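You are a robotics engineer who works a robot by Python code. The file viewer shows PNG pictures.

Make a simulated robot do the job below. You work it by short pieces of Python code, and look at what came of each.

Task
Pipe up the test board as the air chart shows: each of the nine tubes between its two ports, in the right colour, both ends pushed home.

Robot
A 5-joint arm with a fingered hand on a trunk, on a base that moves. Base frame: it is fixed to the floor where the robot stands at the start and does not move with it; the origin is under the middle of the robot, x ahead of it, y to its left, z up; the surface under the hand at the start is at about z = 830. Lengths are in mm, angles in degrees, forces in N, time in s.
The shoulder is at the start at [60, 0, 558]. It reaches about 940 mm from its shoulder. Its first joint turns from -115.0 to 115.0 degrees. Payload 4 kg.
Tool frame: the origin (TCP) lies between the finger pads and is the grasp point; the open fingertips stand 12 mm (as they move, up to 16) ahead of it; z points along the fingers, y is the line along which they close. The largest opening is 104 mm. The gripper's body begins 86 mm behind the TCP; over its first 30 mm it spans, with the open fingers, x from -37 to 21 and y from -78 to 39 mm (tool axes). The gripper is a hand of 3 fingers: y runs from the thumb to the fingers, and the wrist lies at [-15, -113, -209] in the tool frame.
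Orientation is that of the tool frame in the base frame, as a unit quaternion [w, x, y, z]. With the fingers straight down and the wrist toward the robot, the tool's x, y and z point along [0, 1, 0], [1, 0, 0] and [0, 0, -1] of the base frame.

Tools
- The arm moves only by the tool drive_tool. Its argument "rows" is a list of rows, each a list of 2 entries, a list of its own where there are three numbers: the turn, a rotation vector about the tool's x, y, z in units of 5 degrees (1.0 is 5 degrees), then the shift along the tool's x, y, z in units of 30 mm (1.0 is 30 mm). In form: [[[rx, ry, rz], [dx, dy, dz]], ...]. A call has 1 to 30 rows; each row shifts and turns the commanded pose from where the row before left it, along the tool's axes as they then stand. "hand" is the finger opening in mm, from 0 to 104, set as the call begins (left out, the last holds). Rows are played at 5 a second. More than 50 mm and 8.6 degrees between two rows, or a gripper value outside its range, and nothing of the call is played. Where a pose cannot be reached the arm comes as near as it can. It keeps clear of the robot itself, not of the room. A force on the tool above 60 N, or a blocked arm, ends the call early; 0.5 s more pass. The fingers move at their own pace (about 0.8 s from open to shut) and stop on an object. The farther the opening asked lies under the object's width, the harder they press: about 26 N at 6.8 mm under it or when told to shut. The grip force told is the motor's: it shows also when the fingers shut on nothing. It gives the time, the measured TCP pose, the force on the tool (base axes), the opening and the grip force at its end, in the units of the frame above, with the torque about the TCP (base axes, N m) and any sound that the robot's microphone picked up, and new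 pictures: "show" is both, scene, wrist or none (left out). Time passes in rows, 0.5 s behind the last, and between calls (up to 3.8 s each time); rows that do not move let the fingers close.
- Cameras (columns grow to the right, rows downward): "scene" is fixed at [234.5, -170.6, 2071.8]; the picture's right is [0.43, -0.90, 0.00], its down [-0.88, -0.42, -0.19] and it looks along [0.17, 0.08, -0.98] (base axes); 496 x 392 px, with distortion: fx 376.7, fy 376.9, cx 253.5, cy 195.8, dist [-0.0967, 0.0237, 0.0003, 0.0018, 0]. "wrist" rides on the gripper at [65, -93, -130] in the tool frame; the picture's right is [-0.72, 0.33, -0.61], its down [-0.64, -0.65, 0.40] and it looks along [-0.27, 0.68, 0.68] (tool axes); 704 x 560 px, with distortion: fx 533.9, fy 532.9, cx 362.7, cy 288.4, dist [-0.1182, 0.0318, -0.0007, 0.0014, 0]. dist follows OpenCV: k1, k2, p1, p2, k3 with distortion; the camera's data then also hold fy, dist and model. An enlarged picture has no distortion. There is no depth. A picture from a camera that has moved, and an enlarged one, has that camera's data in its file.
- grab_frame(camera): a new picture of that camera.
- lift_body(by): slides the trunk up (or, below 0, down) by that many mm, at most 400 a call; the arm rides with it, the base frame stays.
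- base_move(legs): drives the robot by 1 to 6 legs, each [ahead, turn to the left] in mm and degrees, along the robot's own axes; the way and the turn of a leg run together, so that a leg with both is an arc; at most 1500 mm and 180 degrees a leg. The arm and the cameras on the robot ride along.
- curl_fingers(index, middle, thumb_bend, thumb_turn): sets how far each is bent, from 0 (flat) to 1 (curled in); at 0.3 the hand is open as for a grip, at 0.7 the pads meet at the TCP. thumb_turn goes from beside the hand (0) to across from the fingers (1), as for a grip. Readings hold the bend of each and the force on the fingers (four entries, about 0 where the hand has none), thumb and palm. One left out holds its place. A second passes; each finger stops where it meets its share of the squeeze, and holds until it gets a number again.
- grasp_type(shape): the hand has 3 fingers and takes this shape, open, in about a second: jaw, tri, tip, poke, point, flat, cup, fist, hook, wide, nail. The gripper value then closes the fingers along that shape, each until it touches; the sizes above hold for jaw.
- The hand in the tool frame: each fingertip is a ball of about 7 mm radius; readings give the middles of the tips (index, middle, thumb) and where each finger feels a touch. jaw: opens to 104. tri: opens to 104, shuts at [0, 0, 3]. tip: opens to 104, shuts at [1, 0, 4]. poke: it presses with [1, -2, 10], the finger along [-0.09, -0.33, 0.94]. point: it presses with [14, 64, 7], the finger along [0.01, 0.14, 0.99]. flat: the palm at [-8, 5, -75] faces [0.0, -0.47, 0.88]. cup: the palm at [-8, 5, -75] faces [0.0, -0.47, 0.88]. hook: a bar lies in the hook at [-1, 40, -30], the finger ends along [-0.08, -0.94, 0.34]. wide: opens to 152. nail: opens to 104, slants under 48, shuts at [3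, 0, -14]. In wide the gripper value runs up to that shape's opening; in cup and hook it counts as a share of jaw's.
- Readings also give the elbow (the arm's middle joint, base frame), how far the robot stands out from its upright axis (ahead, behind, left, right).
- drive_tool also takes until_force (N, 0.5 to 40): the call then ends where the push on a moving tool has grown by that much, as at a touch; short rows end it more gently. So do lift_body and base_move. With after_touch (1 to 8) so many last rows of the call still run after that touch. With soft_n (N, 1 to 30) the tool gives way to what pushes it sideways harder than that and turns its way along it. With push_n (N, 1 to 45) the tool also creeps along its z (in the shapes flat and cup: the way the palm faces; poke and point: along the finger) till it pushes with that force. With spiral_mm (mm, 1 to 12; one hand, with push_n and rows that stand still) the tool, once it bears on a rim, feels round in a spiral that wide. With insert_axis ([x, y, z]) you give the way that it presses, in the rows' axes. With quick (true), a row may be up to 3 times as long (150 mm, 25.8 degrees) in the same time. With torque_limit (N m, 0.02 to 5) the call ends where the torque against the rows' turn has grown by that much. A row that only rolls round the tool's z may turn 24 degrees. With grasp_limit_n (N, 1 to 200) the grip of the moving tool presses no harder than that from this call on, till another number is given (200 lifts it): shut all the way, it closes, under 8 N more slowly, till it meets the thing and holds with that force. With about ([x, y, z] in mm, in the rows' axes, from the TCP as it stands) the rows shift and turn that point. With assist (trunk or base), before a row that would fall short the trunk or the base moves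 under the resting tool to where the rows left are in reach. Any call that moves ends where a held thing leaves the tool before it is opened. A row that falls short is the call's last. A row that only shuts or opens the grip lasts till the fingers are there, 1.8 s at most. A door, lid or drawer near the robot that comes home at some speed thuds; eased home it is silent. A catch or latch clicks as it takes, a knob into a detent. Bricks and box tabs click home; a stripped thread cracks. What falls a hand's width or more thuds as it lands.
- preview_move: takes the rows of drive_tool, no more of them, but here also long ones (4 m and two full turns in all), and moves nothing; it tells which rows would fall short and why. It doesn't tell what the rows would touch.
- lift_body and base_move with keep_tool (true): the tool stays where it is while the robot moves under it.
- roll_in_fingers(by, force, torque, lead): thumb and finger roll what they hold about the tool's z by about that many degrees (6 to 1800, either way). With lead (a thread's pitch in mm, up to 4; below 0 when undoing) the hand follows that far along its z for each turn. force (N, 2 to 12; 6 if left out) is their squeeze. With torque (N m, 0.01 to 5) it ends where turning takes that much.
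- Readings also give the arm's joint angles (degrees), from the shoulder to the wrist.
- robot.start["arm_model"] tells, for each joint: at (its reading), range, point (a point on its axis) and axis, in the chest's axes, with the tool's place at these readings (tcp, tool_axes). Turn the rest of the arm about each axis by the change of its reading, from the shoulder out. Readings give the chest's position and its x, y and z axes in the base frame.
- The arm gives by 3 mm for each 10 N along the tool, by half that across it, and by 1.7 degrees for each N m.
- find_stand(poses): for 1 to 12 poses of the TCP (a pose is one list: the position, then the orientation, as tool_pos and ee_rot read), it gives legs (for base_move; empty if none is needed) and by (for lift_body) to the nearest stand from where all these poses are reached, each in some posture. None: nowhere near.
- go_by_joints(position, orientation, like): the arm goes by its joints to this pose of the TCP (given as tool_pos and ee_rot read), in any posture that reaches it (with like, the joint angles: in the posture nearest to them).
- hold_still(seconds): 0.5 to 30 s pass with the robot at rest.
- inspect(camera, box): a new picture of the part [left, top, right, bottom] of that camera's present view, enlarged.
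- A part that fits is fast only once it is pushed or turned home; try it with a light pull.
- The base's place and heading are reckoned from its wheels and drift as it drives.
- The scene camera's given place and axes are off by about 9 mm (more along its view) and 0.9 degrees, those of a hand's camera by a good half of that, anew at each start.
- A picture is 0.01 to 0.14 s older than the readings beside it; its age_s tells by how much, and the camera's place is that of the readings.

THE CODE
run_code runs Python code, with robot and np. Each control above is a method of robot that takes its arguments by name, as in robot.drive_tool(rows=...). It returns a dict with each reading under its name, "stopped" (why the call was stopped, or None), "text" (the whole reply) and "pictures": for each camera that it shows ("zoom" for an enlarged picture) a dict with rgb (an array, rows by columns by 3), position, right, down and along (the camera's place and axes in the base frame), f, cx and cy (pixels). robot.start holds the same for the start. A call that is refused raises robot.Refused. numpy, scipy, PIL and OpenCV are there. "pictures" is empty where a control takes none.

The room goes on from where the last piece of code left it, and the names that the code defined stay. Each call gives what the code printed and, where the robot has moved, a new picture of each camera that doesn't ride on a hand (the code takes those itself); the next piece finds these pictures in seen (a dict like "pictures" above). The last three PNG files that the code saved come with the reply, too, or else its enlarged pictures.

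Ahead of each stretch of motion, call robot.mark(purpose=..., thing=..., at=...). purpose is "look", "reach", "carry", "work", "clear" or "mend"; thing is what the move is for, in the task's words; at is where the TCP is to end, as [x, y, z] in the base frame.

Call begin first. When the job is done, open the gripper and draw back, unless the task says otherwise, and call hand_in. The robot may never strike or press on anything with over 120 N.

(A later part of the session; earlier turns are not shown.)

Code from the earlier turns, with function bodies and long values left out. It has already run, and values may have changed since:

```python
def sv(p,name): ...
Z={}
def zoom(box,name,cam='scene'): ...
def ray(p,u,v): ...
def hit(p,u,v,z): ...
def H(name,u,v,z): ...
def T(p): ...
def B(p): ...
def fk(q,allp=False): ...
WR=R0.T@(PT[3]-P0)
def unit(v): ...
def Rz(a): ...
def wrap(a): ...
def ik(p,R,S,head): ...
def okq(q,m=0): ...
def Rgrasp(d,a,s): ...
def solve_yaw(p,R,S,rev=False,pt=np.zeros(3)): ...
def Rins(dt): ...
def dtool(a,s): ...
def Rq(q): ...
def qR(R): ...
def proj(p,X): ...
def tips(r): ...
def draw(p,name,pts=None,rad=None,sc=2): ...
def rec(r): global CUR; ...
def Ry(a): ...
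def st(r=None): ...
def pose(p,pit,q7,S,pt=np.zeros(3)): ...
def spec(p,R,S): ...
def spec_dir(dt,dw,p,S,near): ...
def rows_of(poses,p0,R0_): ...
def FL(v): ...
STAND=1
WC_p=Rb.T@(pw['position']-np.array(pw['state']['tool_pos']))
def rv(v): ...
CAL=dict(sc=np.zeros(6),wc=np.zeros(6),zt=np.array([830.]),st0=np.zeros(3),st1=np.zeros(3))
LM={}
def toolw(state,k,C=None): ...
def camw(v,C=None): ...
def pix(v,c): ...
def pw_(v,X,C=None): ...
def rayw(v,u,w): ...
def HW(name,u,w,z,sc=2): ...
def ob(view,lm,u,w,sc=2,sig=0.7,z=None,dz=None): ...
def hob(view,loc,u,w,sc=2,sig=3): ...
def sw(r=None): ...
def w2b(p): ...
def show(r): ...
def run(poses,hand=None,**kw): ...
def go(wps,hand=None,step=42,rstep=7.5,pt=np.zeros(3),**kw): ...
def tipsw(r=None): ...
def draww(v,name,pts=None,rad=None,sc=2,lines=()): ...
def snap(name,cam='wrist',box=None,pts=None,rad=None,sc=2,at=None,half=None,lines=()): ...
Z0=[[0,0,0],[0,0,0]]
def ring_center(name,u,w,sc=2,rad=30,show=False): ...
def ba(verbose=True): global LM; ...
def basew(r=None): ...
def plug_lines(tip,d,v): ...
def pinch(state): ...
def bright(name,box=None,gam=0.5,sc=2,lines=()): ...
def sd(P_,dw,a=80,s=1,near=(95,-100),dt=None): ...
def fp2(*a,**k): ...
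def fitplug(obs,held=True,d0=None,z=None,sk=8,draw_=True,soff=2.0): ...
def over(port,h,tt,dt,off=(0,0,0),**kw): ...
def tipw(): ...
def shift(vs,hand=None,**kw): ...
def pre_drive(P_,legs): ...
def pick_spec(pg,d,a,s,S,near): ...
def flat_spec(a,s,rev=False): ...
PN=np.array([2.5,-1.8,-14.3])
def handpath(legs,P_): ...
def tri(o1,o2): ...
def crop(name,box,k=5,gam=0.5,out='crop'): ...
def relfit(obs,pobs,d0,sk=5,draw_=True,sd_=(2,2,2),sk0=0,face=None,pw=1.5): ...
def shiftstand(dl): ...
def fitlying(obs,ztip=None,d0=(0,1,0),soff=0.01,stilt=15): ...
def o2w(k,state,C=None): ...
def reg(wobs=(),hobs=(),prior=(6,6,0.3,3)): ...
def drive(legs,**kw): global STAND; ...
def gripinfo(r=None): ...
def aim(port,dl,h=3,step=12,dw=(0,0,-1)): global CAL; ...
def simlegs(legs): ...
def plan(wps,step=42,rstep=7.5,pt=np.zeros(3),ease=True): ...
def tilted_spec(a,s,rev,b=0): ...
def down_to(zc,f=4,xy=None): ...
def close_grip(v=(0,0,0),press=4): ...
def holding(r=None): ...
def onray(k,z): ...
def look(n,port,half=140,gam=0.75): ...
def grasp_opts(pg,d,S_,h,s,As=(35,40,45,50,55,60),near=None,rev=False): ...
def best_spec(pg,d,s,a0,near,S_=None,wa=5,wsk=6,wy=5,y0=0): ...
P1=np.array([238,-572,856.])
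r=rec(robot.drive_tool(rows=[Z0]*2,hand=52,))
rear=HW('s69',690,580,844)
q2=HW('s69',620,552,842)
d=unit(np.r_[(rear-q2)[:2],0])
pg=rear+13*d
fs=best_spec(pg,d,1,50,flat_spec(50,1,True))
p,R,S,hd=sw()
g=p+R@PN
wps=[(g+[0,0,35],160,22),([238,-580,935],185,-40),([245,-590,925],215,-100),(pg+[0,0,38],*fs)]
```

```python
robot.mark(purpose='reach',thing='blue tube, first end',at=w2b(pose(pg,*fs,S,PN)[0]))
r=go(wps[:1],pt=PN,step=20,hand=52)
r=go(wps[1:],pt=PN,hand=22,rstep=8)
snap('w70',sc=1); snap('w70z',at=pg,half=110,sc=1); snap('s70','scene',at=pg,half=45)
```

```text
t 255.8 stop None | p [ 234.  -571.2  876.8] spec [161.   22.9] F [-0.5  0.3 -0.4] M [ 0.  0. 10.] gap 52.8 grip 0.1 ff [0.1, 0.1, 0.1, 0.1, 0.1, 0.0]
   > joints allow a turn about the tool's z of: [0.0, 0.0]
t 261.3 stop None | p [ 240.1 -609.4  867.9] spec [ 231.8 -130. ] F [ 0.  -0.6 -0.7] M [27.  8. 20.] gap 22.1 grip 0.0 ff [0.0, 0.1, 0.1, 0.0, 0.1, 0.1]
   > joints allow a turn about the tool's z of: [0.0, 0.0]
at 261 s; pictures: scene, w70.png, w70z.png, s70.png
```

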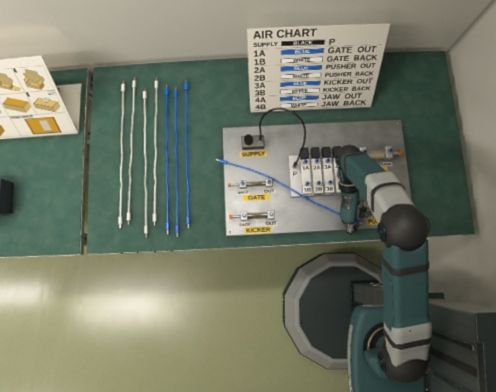

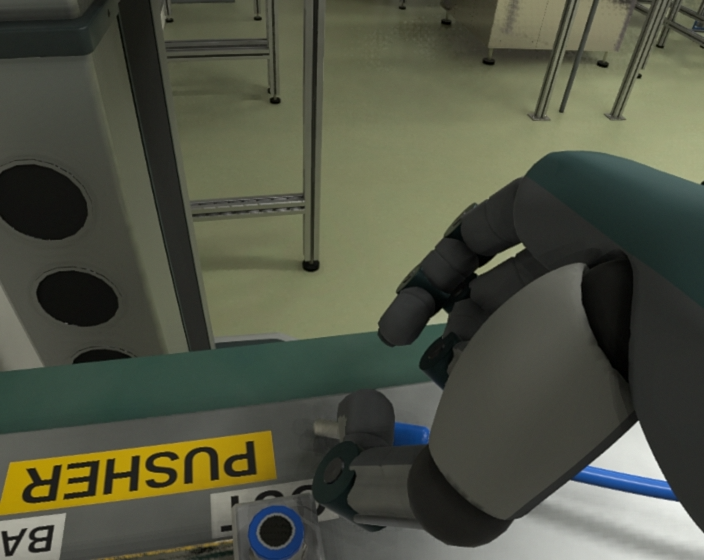

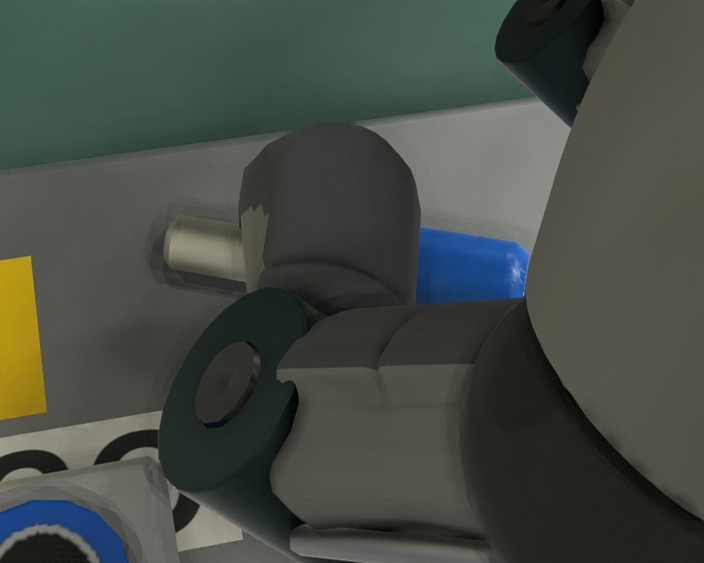

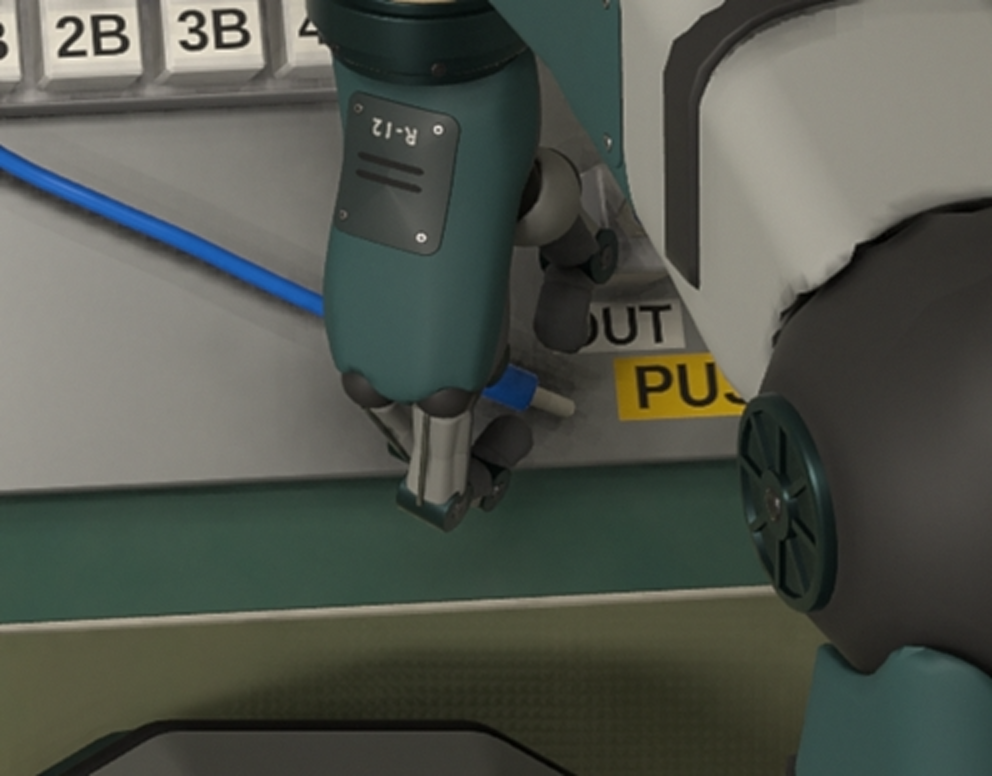

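```python
tip,d=fitlying([('w70z',0,170,245,1),('w70z',40,528,284,1)],ztip=837.5,d0=d,stilt=2)
tip2,d2=fitlying([('s70',0,573,410,2),('s70',14,531,392,2)],ztip=837.5,d0=d,stilt=2)
for i,(u,w) in ((0,(508,443)),(2,(564,325))): print(tipsw()[i],HW('s70',u,w,tipsw()[i][2]))
print(tri(('s63',768,519,2),('w70',276,531,1)))
print(tri(('s63',768,519,2),('w67',665,495,1)),tri(('s63',883,514,2),('w67',665,495,1)),tri(('s63',746,289,2),('w67',663,108,1)),tri(('s63',646,418,2),('w67',482,125,1)),tri(('s63',636,325,2),('w67',541,19,1)))
draww(Z['w70z'],'w70zf',sc=1,lines=plug_lines(tip,d,Z['w70z']))
```

```text
cost 10.5 tip [ 239.1 -623.9  843.9] az -108.9 elev -1.6 centre [ 247.8 -598.3  844.6] woff [0. 0. 0.]
cost 0.1 tip [ 236.5 -628.3  843.5] az -116.6 elev -0.1 centre [ 248.6 -604.1  843.5] woff [ 0. -0.  0.]
[ 227.6 -593.9  880.1] [ 224.7 -597.3  880.1]
[ 260.9 -613.8  879.2] [ 258.5 -617.5  879.2]
(array([ 290.2, -644.5,  886.9]), np.float64(1.393813482412969))
(array([ 279.2, -618.8,  967.2]), np.float64(19.350613703504898)) (array([ 289.4, -730.4,  887.5]), np.float64(1.0811980614015535)) (array([ 465.5, -643.2,  897.7]), np.float64(0.45446672703838764)) (array([ 368.4, -556.6,  903.4]), np.float64(2.04767811685541)) (array([ 440.5, -556.1,  902.1]), np.float64(0.7606603248373992))
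at 261 s; pictures: w70zf.png
```

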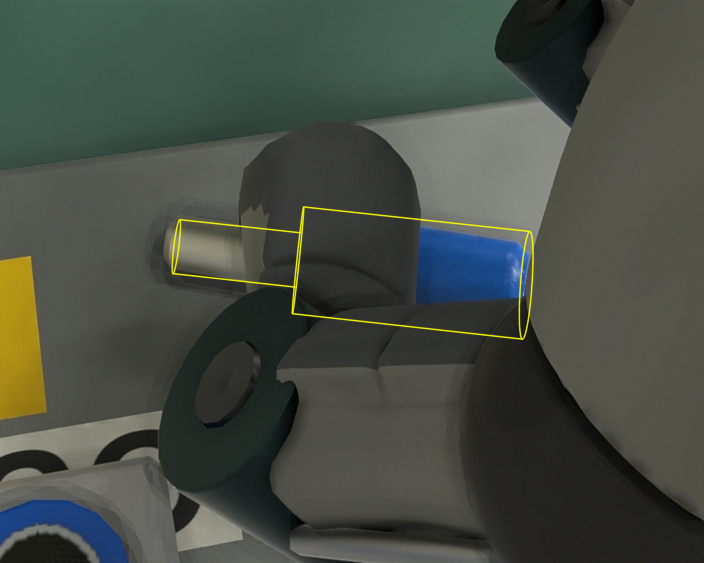

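```python
LM['PO']=onray('PO',886.5); LM['PB']=onray('PB',886.5); LM['JO']=onray('JO',894.5); LM['JB']=onray('JB',894.5)
d=np.array([np.cos(np.radians(-115.5)),np.sin(np.radians(-115.5)),0]); tip=np.array([239.1,-624.3,844]); pg=tip-27*d
fs=best_spec(pg,d,1,50,fs,wy=2)
r=go([(pg+[0,0,20],*fs),(pg+[0,0,8],*fs)],pt=PN,step=12)
tt=PN.copy(); r=down_to(841,f=3,xy=pg); print(tipsw(),sw()[0]+sw()[1]@PN)
snap('w71z',at=pg,half=90,sc=None); bright('w71z',sc=1,gam=0.7,lines=plug_lines(tip,d,Z['w71z']))
```

```text
spec [ 230.7 -128.8] a, skew, y tilt [53.  -6.7  0.3] q [  79.9   59.7   88.2   82.8 -128.8] cam [ 338.8 -631.3  976.2] wrist [ 416.  -548.7  988.3]
t 262.7 stop None | p [ 245.9 -605.   839.9] spec [ 230.8 -128.8] F [ 0.2  0.6 -0.1] M [  4. -14.   0.] gap 22.1 grip 0.1 ff [0.0, 0.0, 0.1, 0.1, 0.1, 0.0]
   > joints allow a turn about the tool's z of: [0.0, 0.0]
t 263.9 stop stopped in row 3: the force on the tool changed by as much as was asked; the commanded pose now lies on the row's line, as far along as the tool got | p [ 246.3 -604.   836.9] spec [ 230.8 -128.8] F [-0.7  0.2  0.8] M [ 9. -5. 20.] gap 22.5 grip 0.0 ff [0.1, 0.0, 0.0, 0.0, 0.0, 0.0]
   > joints allow a turn about the tool's z of: [0.0, 0.0]
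   > stopped in row 3: the force on the tool changed by as much as was asked; the commanded pose now lies on the row's line, as far along as the tool got
[[ 233.6 -588.4  848.6]
 [ 269.4 -575.9  868.9]
 [ 266.9 -608.2  848.7]] [ 251.4 -599.4  849.8]
at 264 s; pictures: scene, w71zb.png
```

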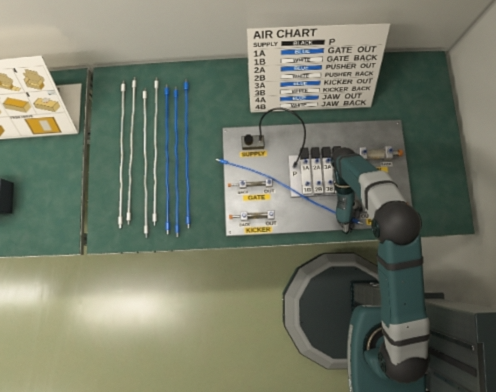

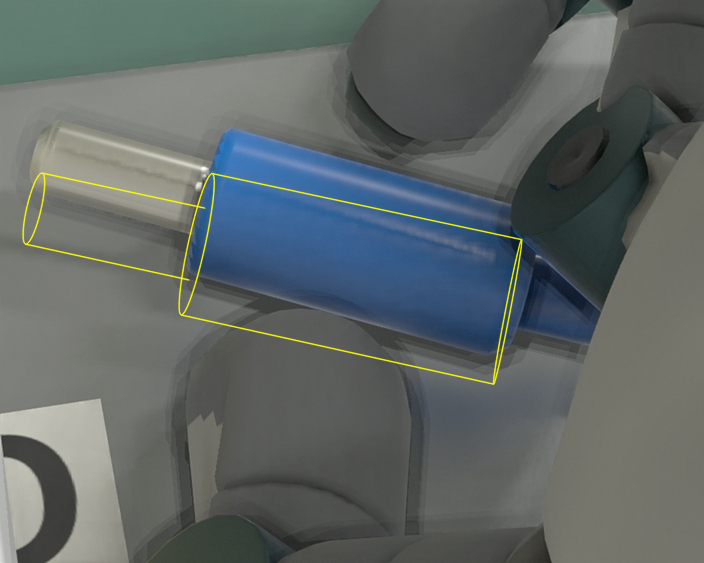

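```python
tip,d=fitlying([('w71z',0,42,158,1),('w71z',14,208,200,1),('w71z',40,520,282,1)],ztip=840,d0=d,stilt=2)
p,R,S,hd=sw(); g=p+R@PN; pg=tip-27*d; v=pg-g; v[2]=-0.8; print(v)
r=shift([v],hand=0,grasp_limit_n=7); gripinfo()
r=rec(robot.drive_tool(rows=[Z0],hand=0,grasp_limit_n=200)); gripinfo()
for i in range(2): r=rec(robot.hold_still(seconds=0.5)); gripinfo()
show(r)
```

```text
cost 5.6 tip [ 238.6 -623.2  849.7] az -115.3 elev 4.2 centre [ 250.1 -598.9  847.7] woff [ 0. -0.  0.]
[-1.3  0.6 -0.8]
t 264.9 stop None | p [ 244.4 -603.4  835.2] spec [ 230.8 -128.8] F [-0.8  0.3  2.8] M [ 44. -24.  40.] gap 11.7 grip 0.0 ff [0.7, 0.0, 0.0, 0.0, 1.1, 0.0]
   > touch: [[1.9, 4.6, -13.2], -, [-1.0, -14.1, -8.9]]
   > joints allow a turn about the tool's z of: [0.0, 0.0]
264.9 gap 11.7 grip 0.0 ff 0.7 1.1 balls 25.1 touch-centre [-2.2 -3.7  2.8]
266.4 gap 6.2 grip 16.9 ff 11.1 12.9 balls 21.4 touch-centre [ 0.1 -0.3  1. ]
266.9 gap 5.7 grip 26.3 ff 21.2 19.8 balls 20.1 touch-centre [-0.5  0.3  2. ]
267.4 gap 4.8 grip 11.2 ff 22.3 21.5 balls 20.1 touch-centre [0.4 0.1 1.9]
t 267.4 stop None | p [ 244.5 -604.   834.2] spec [ 230.7 -128.8] F [-0.3 -1.2  1.6] M [ 17. -32.  20.] gap 4.8 grip 11.2 ff [22.3, 0.1, 0.0, 0.1, 21.5, 0.0]
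   > mean force: [0.23, -0.07, 1.94]
   > touch: [[2.8, 3.7, -12.3], -, [4.5, -7.2, -12.5]]
at 267 s; pictures: scene
```

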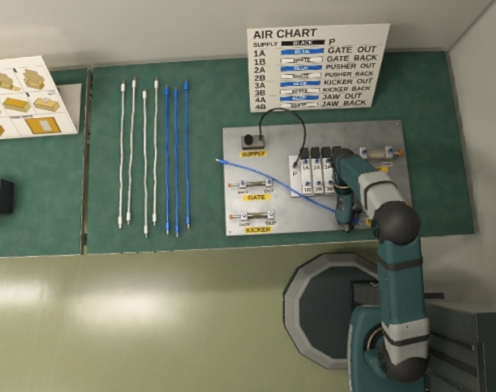

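```python
r=rec(robot.drive_tool(rows=[Z0],grasp_limit_n=25)); gripinfo()
r=rec(robot.hold_still(seconds=0.5)); gripinfo()
print(r['text'])
```

```text
267.9 gap 4.7 grip 10.5 ff 11.5 12.9 balls 22.2 touch-centre [0.8 0.7 1.9]
268.5 gap 4.7 grip 11.6 ff 11.5 12.7 balls 20.2 touch-centre [ 0.6 -0.2  1.7]
clock: 268.5
tool_pos: [511.9, -390.2, 835.0]
ee_rot: [-0.23, -0.662, 0.678, -0.221]
wrist_force: [-0.8, 0.5, 1.7]
mean force: [-0.55, -0.04, 2.28]
ft_torque: [-0.01, -0.03, -0.01]
finger_gap: 4.7
grip_force: 11.6
shape: nail
bend: [0.75, 1.0, 0.5, 1.0]
finger forces: [11.5, 0.0, 0.0, 0.0, 12.7, 0.1]
fingertips: [[5.0, 8.4, -12.9], [-9.4, -2.2, -59.1], [2.7, -11.6, -14.6]]
touch: [[5.1, 4.3, -13.4], -, [3.9, -7.8, -10.7]]
joint angles: [79.8, 59.3, 0.0, 88.4, 0.0, 83.1, -128.7]
elbow: [453.3, -387.4, 1273.2]
trunk travel left (down, up): [-643.0, 347.0]
robot x, y, heading: [234.5, -626.7, 116.7]
stands out: [286.0, 286.0, 326.0, 584.0]
chest position: [232.6, -628.4, 1130.0]
chest axes: [[-0.4513, 0.8923, 0.0], [-0.8923, -0.4513, 0.0], [0.0, 0.0, 1.0]]
at 268 s; pictures: scene
```

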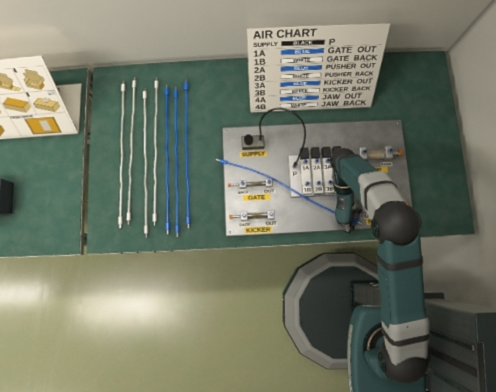

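```python
r=rec(robot.drive_tool(rows=[Z0],hand=3.2,grasp_limit_n=200)); gripinfo()
for i in range(3): r=rec(robot.hold_still(seconds=0.5)); gripinfo()
print(r['fingertips'],r['bend'])
```

```text
269.1 gap 5.3 grip 8.9 ff 7.6 10.5 balls 22.3 touch-centre [-0.9 -0.5  2.4]
269.6 gap 6.0 grip 9.6 ff 8.8 11.2 balls 20.7 touch-centre [-1.3 -0.3  2.3]
270.1 gap 6.0 grip 10.0 ff 8.8 11.1 balls 20.7 touch-centre [-1.8 -0.2  2.1]
270.6 gap 6.0 grip 9.5 ff 8.8 11.2 balls 20.7 touch-centre [-1.3 -0.5  2. ]
[[4.1, 7.4, -14.1], [-9.4, -2.2, -59.1], [3.3, -13.3, -14.7]] [0.75, 1.0, 0.5, 1.0]
at 271 s; pictures: scene
```

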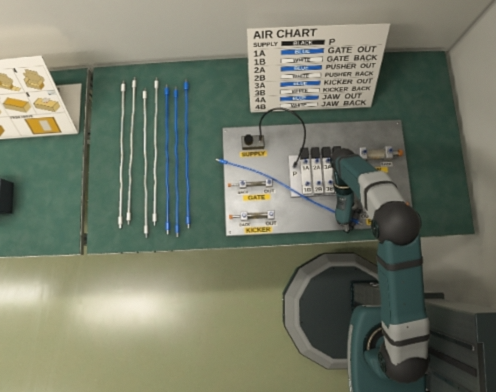

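```python
r=rec(robot.drive_tool(rows=[Z0],hand=0)); gripinfo()
for i in range(3):
    if min(r['finger forces'][0],r['finger forces'][4])>18: break
    r=rec(robot.hold_still(seconds=0.5)); gripinfo()
if min(r['finger forces'][0],r['finger forces'][4])>18:
    r=rec(robot.curl_fingers(middle=1.0)); gripinfo(); print(r['text'])
    for i in range(2): r=rec(robot.hold_still(seconds=1)); gripinfo()
```

```text
271.3 gap 4.5 grip 25.6 ff 23.1 24.3 balls 19.1 touch-centre [0.6 0.5 3.2]
272.3 gap 5.6 grip 24.5 ff 23.4 24.7 balls 19.1 touch-centre [0.4 0.2 3.2]
clock: 272.3
tool_pos: [511.9, -390.3, 834.9]
ee_rot: [-0.23, -0.662, 0.678, -0.22]
wrist_force: [0.4, -1.1, 3.8]
mean force: [0.43, -0.51, 3.19]
ft_torque: [0.03, -0.01, -0.01]
finger_gap: 5.6
grip_force: 24.5
shape: fingers
bend: [0.75, 1.0, 0.5, 1.0]
finger forces: [23.4, 0.0, 0.0, 0.1, 24.7, 0.0]
fingertips: [[4.1, 7.4, -14.1], [-9.7, -5.6, -56.9], [2.5, -11.6, -14.9]]
touch: [[4.0, 4.3, -11.4], -, [3.4, -8.0, -11.1]]
joint angles: [79.8, 59.2, 0.0, 88.4, 0.0, 83.0, -128.7]
elbow: [453.3, -387.4, 1273.2]
trunk travel left (down, up): [-643.0, 347.0]
robot x, y, heading: [234.5, -626.7, 116.7]
stands out: [286.0, 286.0, 326.0, 584.0]
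chest position: [232.6, -628.5, 1130.0]
chest axes: [[-0.4514, 0.8923, 0.0001], [-0.8923, -0.4514, 0.0], [0.0, -0.0001, 1.0]]
273.3 gap 5.6 grip 24.0 ff 23.4 24.7 balls 19.1 touch-centre [ 0.4 -0.2  3.3]
274.3 gap 5.6 grip 24.0 ff 23.4 24.8 balls 19.1 touch-centre [0.7 0.  2.8]
at 274 s; pictures: scene
```

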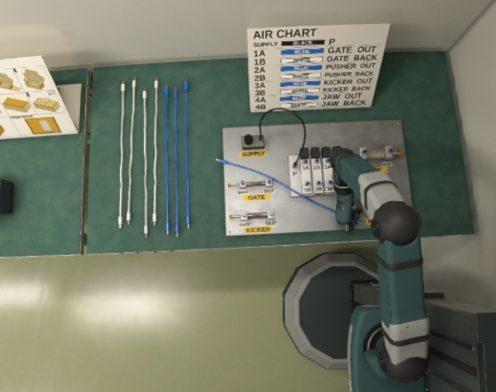

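```python
p,R,S,hd=sw(); g=p+R@PN
snap('w72z',at=g,half=90,sc=None); bright('w72z',sc=1,gam=0.7)
def pathinfo(wps,pt,dt,every=3):
    p,R,S,hd=sw()
    P=plan(wps,pt=pt)
    for pp,RR in P[every-1::every]+[P[-1]]:
        dw=RR@dt; y=RR[:,1]
        print('pt',pp+RR@pt,'spec',np.round(spec(pp,RR,S)),'plug az %.0f el %.0f'%(np.degrees(np.arctan2(dw[1],dw[0])),np.degrees(np.arcsin(dw[2]))),'y az %.0f el %.0f'%(np.degrees(np.arctan2(y[1],y[0])),np.degrees(np.arcsin(y[2]))),'cam',np.round(pp+RR@WC_p),'wr',np.round(pp+RR@WR),'J',np.round(ik(pp,RR,S,hd)[0][:4]))
    print(len(P),'rows')
dt=dtool(53,1); tt=PN+27*dt
w=sd(LM['A4']+[0,0,22],[0,0,-1],dt=dt,near=(121,-63))
t0=tipw()
pathinfo([(t0+[0,0,30],228,-127),([300,-590,930],190,-105),([400,-565,945],145,-78),w],tt,dt)
```

```text
pt [ 248.  -615.1  906.2] spec [ 216. -120.] plug az -127 el -5 y az 141 el -14 cam [ 312. -621. 1061.] wr [ 392. -545. 1087.] J [79. 44. 98. 74.]
pt [ 286.4 -595.5  926. ] spec [ 197. -109.] plug az -133 el -16 y az 128 el -30 cam [ 293. -600. 1093.] wr [ 370. -534. 1145.] J [ 78.  35. 103.  58.]
pt [ 325.6 -582.1  936.2] spec [178. -98.] plug az -138 el -30 y az 105 el -37 cam [ 277. -587. 1096.] wr [ 344. -536. 1173.] J [ 77.  29. 109.  41.]
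pt [ 369.  -571.4  943.1] spec [160. -86.] plug az -144 el -47 y az 81 el -33 cam [ 273. -574. 1080.] wr [ 321. -543. 1179.] J [ 78.  25. 114.  21.]
pt [ 407.4 -563.6  944.1] spec [141. -76.] plug az -149 el -67 y az 63 el -20 cam [ 274. -563. 1045.] wr [ 293. -552. 1157.] J [ 78.  24. 120.  -4.]
pt [ 438.4 -558.5  924.5] spec [121. -67.] plug az -152 el -87 y az 54 el -3 cam [ 280. -553.  979.] wr [ 262. -561. 1091.] J [ 79.  31. 126. -36.]
pt [ 442.2 -558.1  921. ] spec [119. -66.] plug az -30 el -90 y az 54 el 0 cam [ 282. -552.  968.] wr [ 259. -562. 1079.] J [ 79.  32. 127. -40.]
19 rows
at 274 s; pictures: w72zb.png
```

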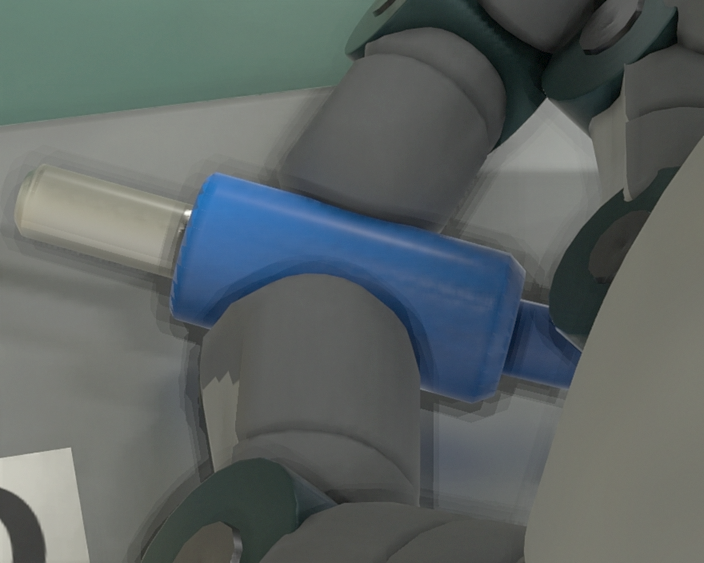

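```python
tt,dt=fitplug([('w72z',0,24,200,1),('w72z',14,188,245,1),('w72z',40,512,335,1)],d0=dtool(53,1),draw_=False)
w=sd(LM['A4']+[0,0,22],[0,0,-1],dt=dt,near=(121,-63)); t0=tipw()
robot.mark(purpose='carry',thing='blue tube, first end to 4A',at=w2b(pose(*w,sw()[2],tt)[0]))
r=go([(t0+[0,0,30],228,-127),([300,-590,930],190,-105),([400,-565,942],145,-78),w],pt=tt,rstep=6.5); gripinfo()
look(73,'A4'); snap('s73o','scene',box=[190,110,420,240])
```

```text
fit cost 1.3 tip [ 236.4 -623.6  846.3] d [-50. -86.  -2.] tilt from down 89.0 az -120.2 scene off [-0.  0.] scale 1.024
  in tool: tip [23.9 -3.4  3. ] a 51.8 skew -1.9 pinch from tip 24.8
t 279.4 stop None | p [ 453.1 -562.6  941.1] spec [118.2 -63. ] F [-0.2 -0.2 -0.1] M [-49.  -7.  30.] gap 5.0 grip 24.5 ff [25.8, 0.0, 0.0, 0.0, 23.4, 0.1]
   > touch: [[2.2, 3.9, -11.8], -, [3.4, -7.1, -11.9]]
   > joints allow a turn about the tool's z of: [0.0, 0.0]
279.4 gap 5.0 grip 24.5 ff 25.8 23.4 balls 19.8 touch-centre [0.6 0.7 2.7]
at 280 s; pictures: scene, w73b.png, s73.png, s73o.png
```

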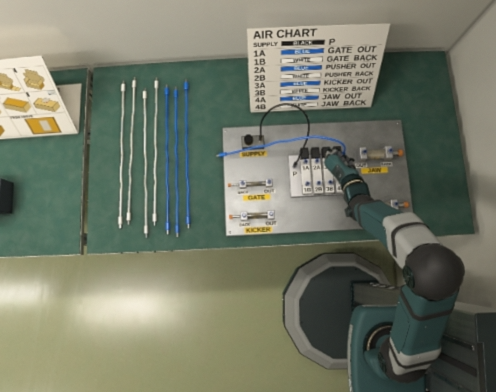

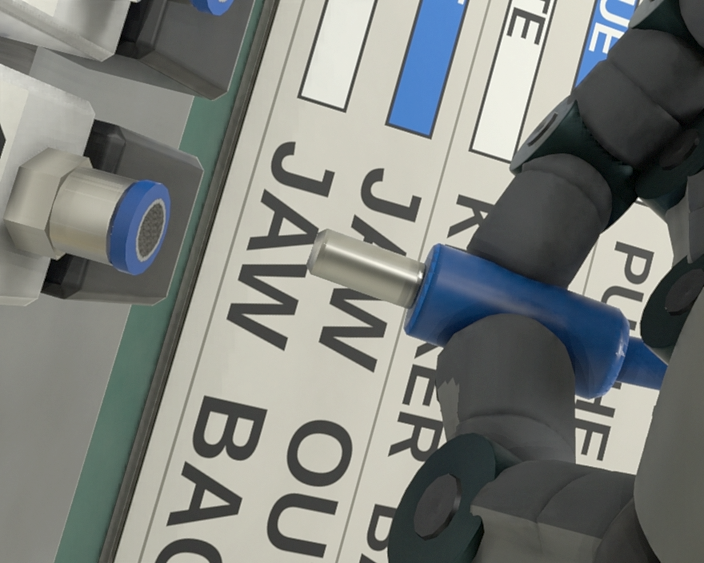

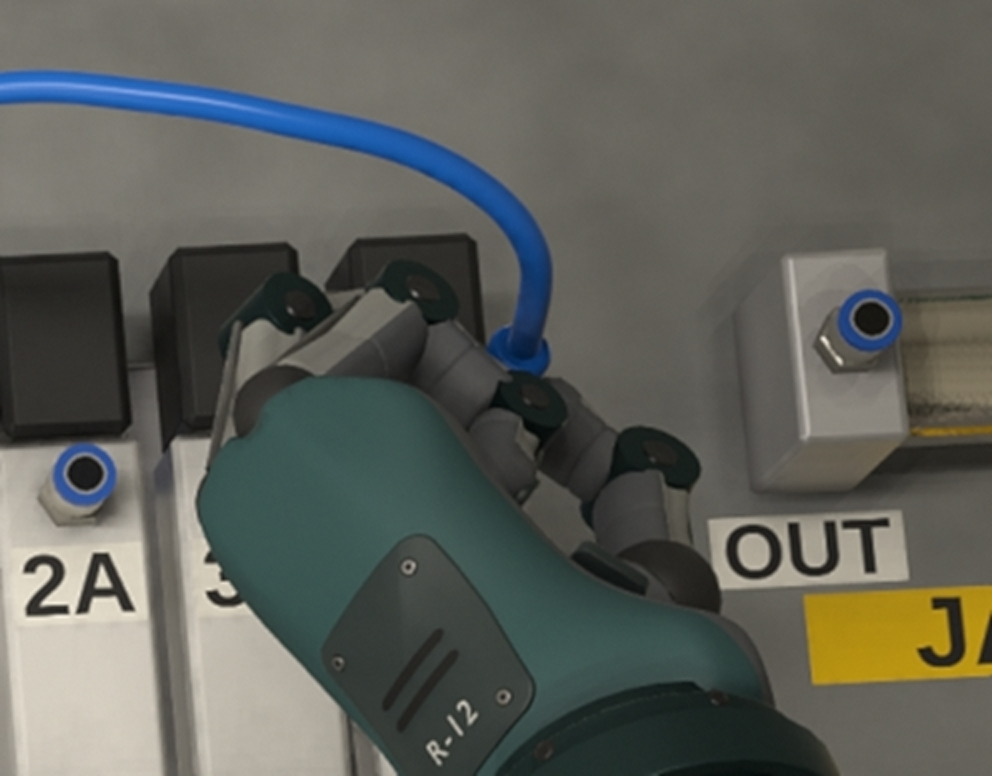

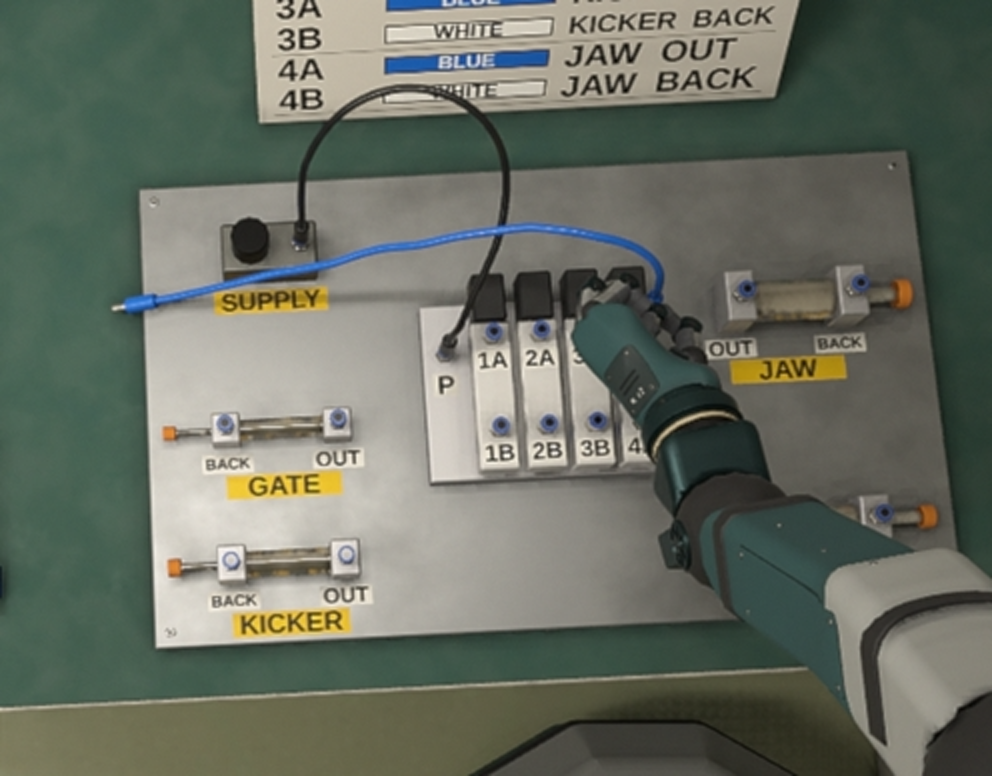

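```python
tt,dt,dl=relfit([('w73',0,316,252,1),('w73',14,424,290,1),('w73',40,620,356,1),('s73',40,519,352,2)],[('w73','A4',152,229,1)],dt,sd_=(3,3,2))
print(pw_(Z['s73'],[LM['A2'],LM['JO']])*2+0.5)
```

```text
fit cost 3.0 tip-port [-2.7  2.9 23.2] sd [3.4 0.3 1. ] d [-12.   6. -99.] tilt 7.9 hand shift [0.3 0.4 0.1] scale 1.005
  in tool: tip [24.3 -3.6 -0.4] a 59.5 skew -3.6 pinch from tip 24.4 axis-pinch [ 0.5 -0.5 -0.9] face -3.0
[[ 84.5 473.5]
 [872.2 318.4]]
at 280 s; pictures: w73f.png, s73f.png
```

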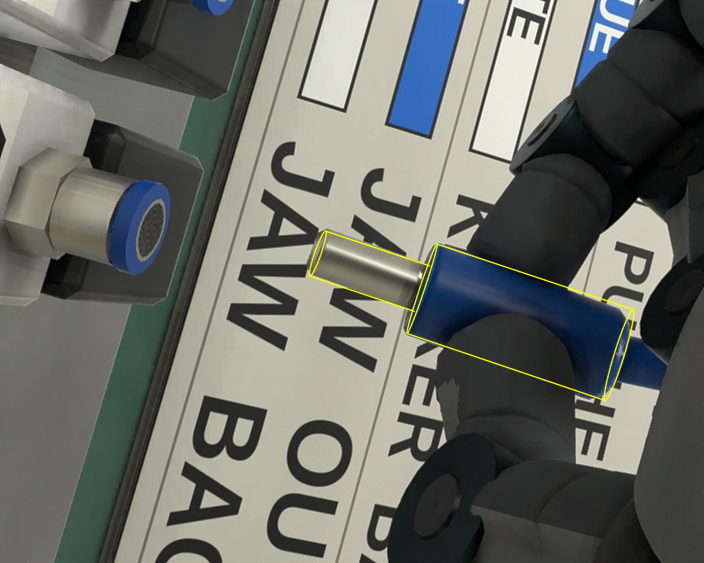

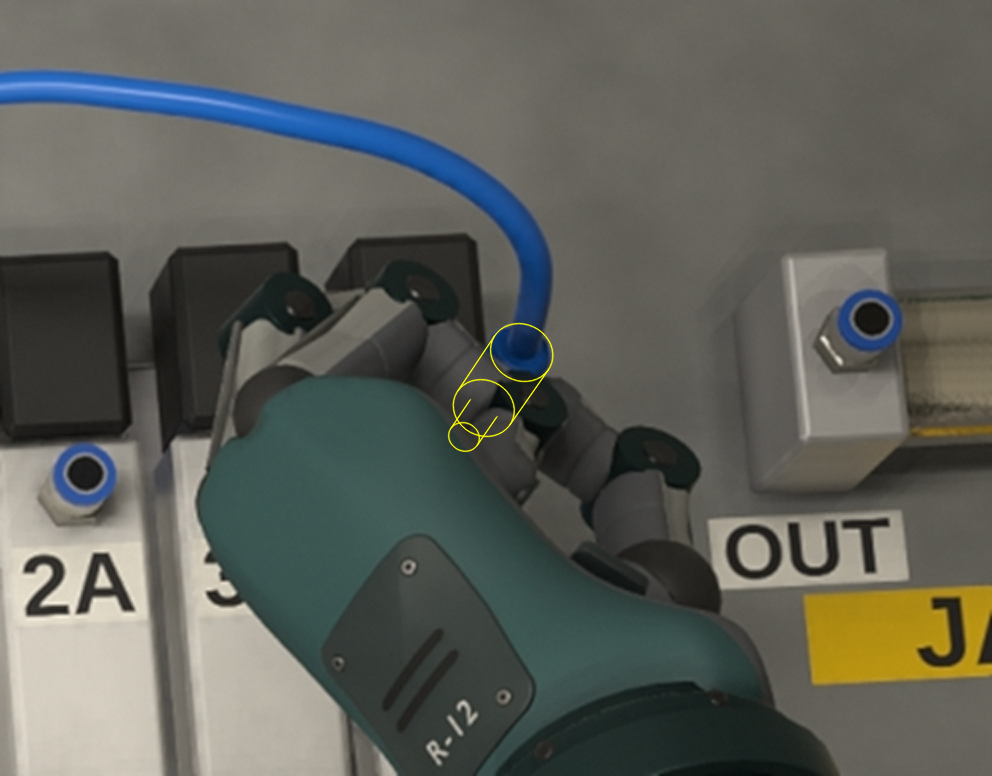

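```python
r=aim('A4',dl,3); gripinfo(); look(74,'A4',half=110)
```

```text
t 285.1 stop None | p [ 454.5 -563.6  921.7] spec [111.4 -67.6] F [ 0.3 -0.1  0. ] M [-45.   2. -30.] gap 4.8 grip 25.3 ff [26.9, 0.0, 0.1, 0.0, 24.4, 0.0]
   > touch: [[1.8, 3.9, -10.7], -, [3.1, -7.4, -11.8]]
   > joints allow a turn about the tool's z of: [0.0, 0.0]
285.1 gap 4.8 grip 25.3 ff 26.9 24.4 balls 19.8 touch-centre [0.3 0.5 3.3]
at 286 s; pictures: scene, w74b.png, s74.png
```

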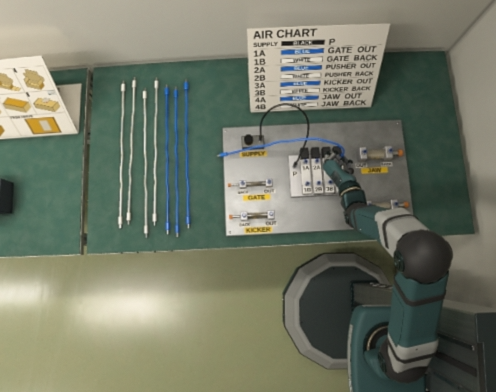

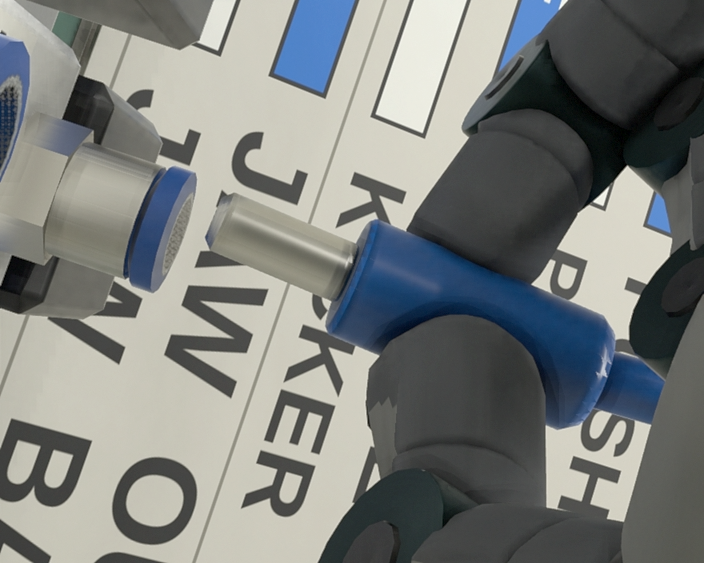

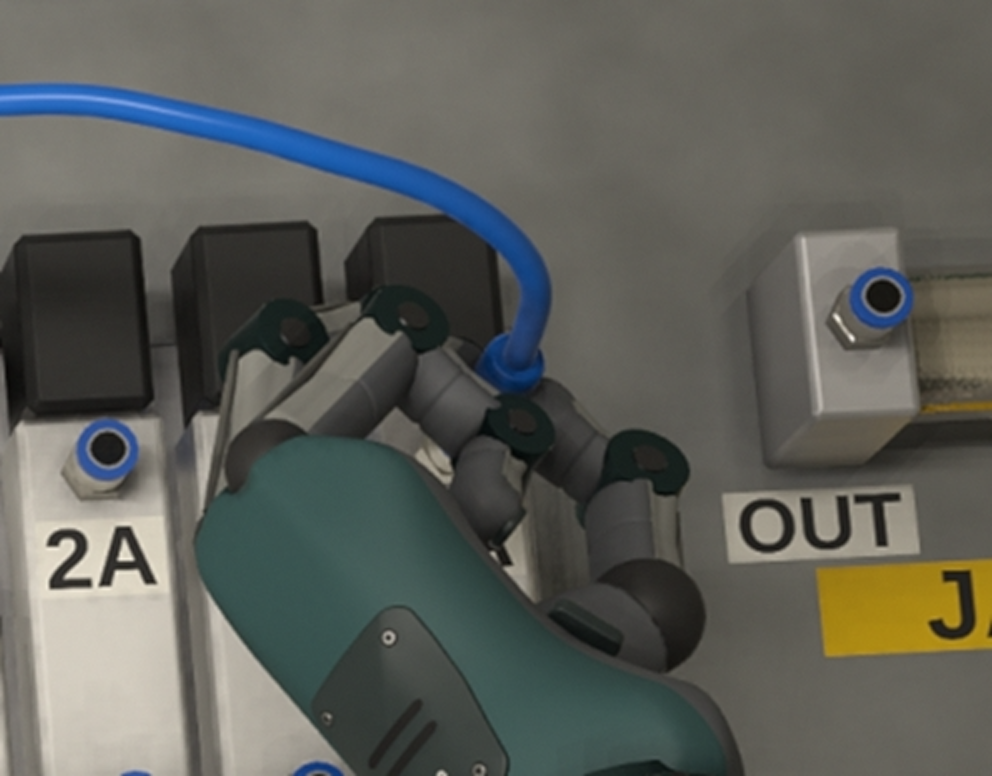

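```python
tt,dt,dl=relfit([('w74',0,219,221,1),('w74',14,352,274,1),('w74',40,588,372,1),('s74',40,515,363,2)],[('w74','A4',177,233,1)],dt,sd_=(2,2,2),sk0=-3,face=(14,2,4))
p,R,S,hd=sw(); print(p+R@WC_p)
for a in (59,63,67,71):
    w=sd(LM['A4']+[0,0,-14],[0,0,-1],a=a,near=(110,-70)); pp,RR=pose(*w,S,PN+25*dtool(a,1)); print(a,w[1:],'cam',pp+RR@WC_p,'palm',pp+RR@[21,0,-86])
```

```text
fit cost 3.0 tip-port [-2.7  2.5  4. ] sd [2.1 0.2 0.3] d [-10.   6. -99.] tilt 6.9 hand shift [-1.8  0.9  2.1] scale 0.985
  in tool: tip [25.3 -3.2 -2.4] a 66.5 skew -4.1 pinch from tip 24.5 axis-pinch [ 0.4  0.3 -0.9] face 3.0
[ 280.3 -554.1  925.8]
59 (np.float64(114.2880832720475), np.float64(-70.11942964229466)) cam [ 280.3 -557.4  916.3] palm [ 384.5 -516.7  931.1]
63 (np.float64(111.2581356016203), np.float64(-72.95216212028231)) cam [ 280.2 -560.9  906.9] palm [ 382.5 -517.2  926.1]
67 (np.float64(108.18278829387054), np.float64(-75.66978627758145)) cam [ 280.8 -564.1  897.5] palm [ 381.  -517.8  921. ]
71 (np.float64(105.07054247051761), np.float64(-78.29264899460128)) cam [ 281.9 -567.1  888.2] palm [ 379.9 -518.4  915.9]
at 286 s; pictures: w74f.png, s74f.png
```

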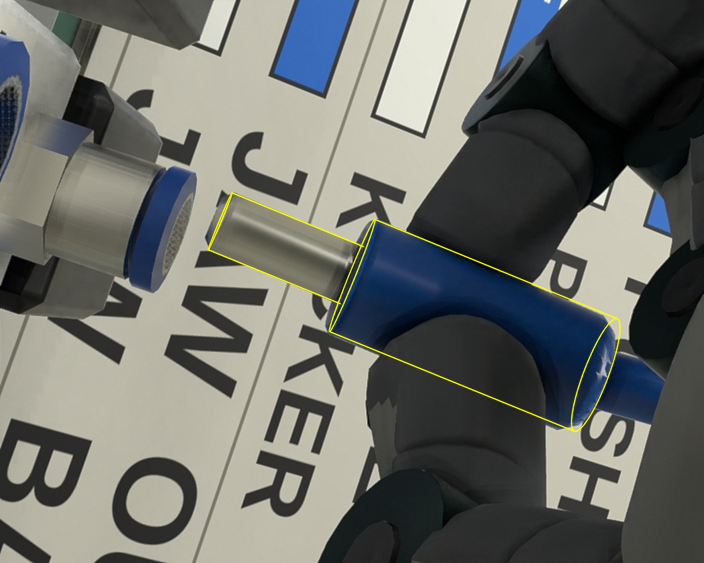

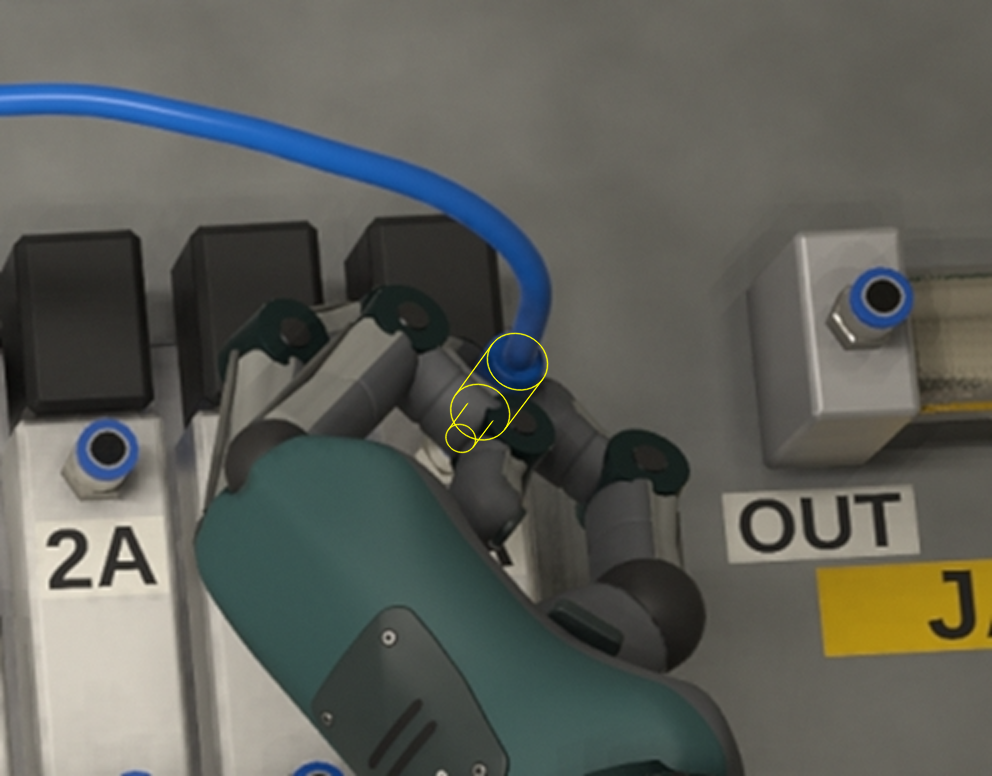

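```python
def applydl(dl):
    k='st%d'%STAND; CAL[k]=np.r_[CAL[k],0][:4]+[dl[0],dl[1],0,dl[2]]
applydl(dl); e=LM['A4']-tipw(); print(e)
robot.mark(purpose='work',thing='blue tube, push plug into 4A',at=w2b(sw()[0]+e+[0,0,-14]))
r=shift([[e[0],e[1],-1]]+[[e[0],e[1],-1-1.3*i] for i in range(1,9)],until_force=4); gripinfo(); print(tipw()-LM['A4'])
look(75,'A4',half=110)
```

```text
[ 2.7 -2.5 -4. ]
t 287.8 stop stopped in row 8: the force on the tool changed by as much as was asked; the commanded pose now lies on the row's line, as far along as the tool got | p [ 456.8 -565.8  918.2] spec [111.5 -67.7] F [2.2 1.1 0.8] M [ 26. -37.   0.] gap 4.8 grip 26.2 ff [27.7, 0.0, 0.0, 0.0, 23.5, 0.0]
   > touch: [[2.7, 4.1, -10.6], -, [3.1, -7.5, -12.2]]
   > joints allow a turn about the tool's z of: [0.0, 0.0]
   > stopped in row 8: the force on the tool changed by as much as was asked; the commanded pose now lies on the row's line, as far along as the tool got
287.8 gap 4.8 grip 26.2 ff 27.7 23.5 balls 19.8 touch-centre [0.8 0.6 3.2]
[ 1.4 -0.7 -1.5]
at 288 s; pictures: scene, w75b.png, s75.png
```

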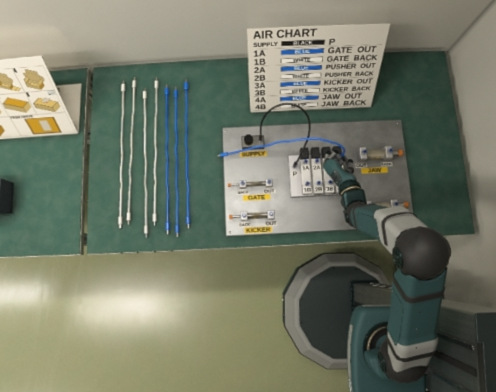

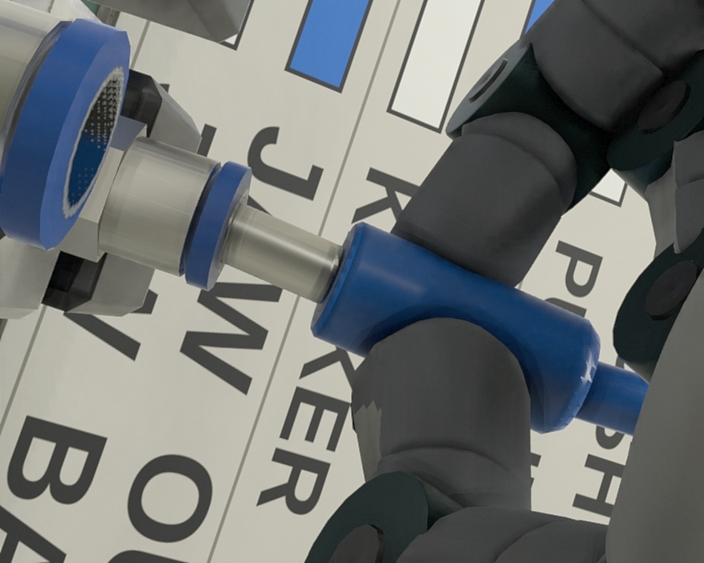

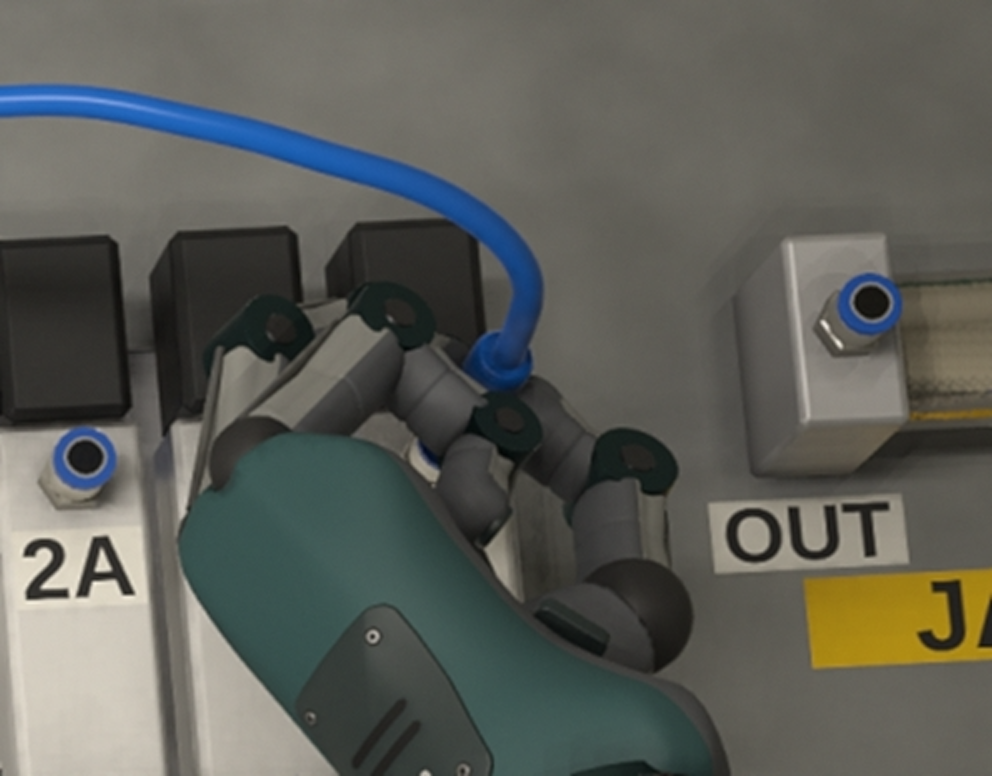

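```python
print(HW('s75',500,362,899+37)-LM['A4'], sw()[0]+sw()[1]@pinch(CUR)-LM['A4'])
def push(e,n=15,f=21,k=4,dz=1.4):
    e=np.array(e,float)
    r=shift([[e[0]*min(1,i/k),e[1]*min(1,i/k),-dz*i] for i in range(1,n+1)],until_force=f); gripinfo(); return r
r=push([-3,1.8]); print(tipw()-LM['A4']); look(76,'A4',half=110)
```

```text
[ 4.6 -1.7 37. ] [ 4.3 -2.7 22.4]
t 291.0 stop None | p [ 452.4 -563.5  904.1] spec [111.  -67.5] F [ 2.1  1.9 17.7] M [ 88. 100. -40.] gap 5.5 grip 26.8 ff [29.5, 0.0, 0.0, 0.0, 24.8, 0.0]
   > touch: [[2.4, 4.9, -10.6], -, [0.0, -6.4, -11.5]]
   > joints allow a turn about the tool's z of: [0.0, 0.0]
   > heard: snap
291.0 gap 5.5 grip 26.8 ff 29.5 24.8 balls 21.2 touch-centre [0.9 0.6 3.6]
[ -2.8   1.8 -15.7]
at 291 s; pictures: scene, w76b.png, s76.png
```

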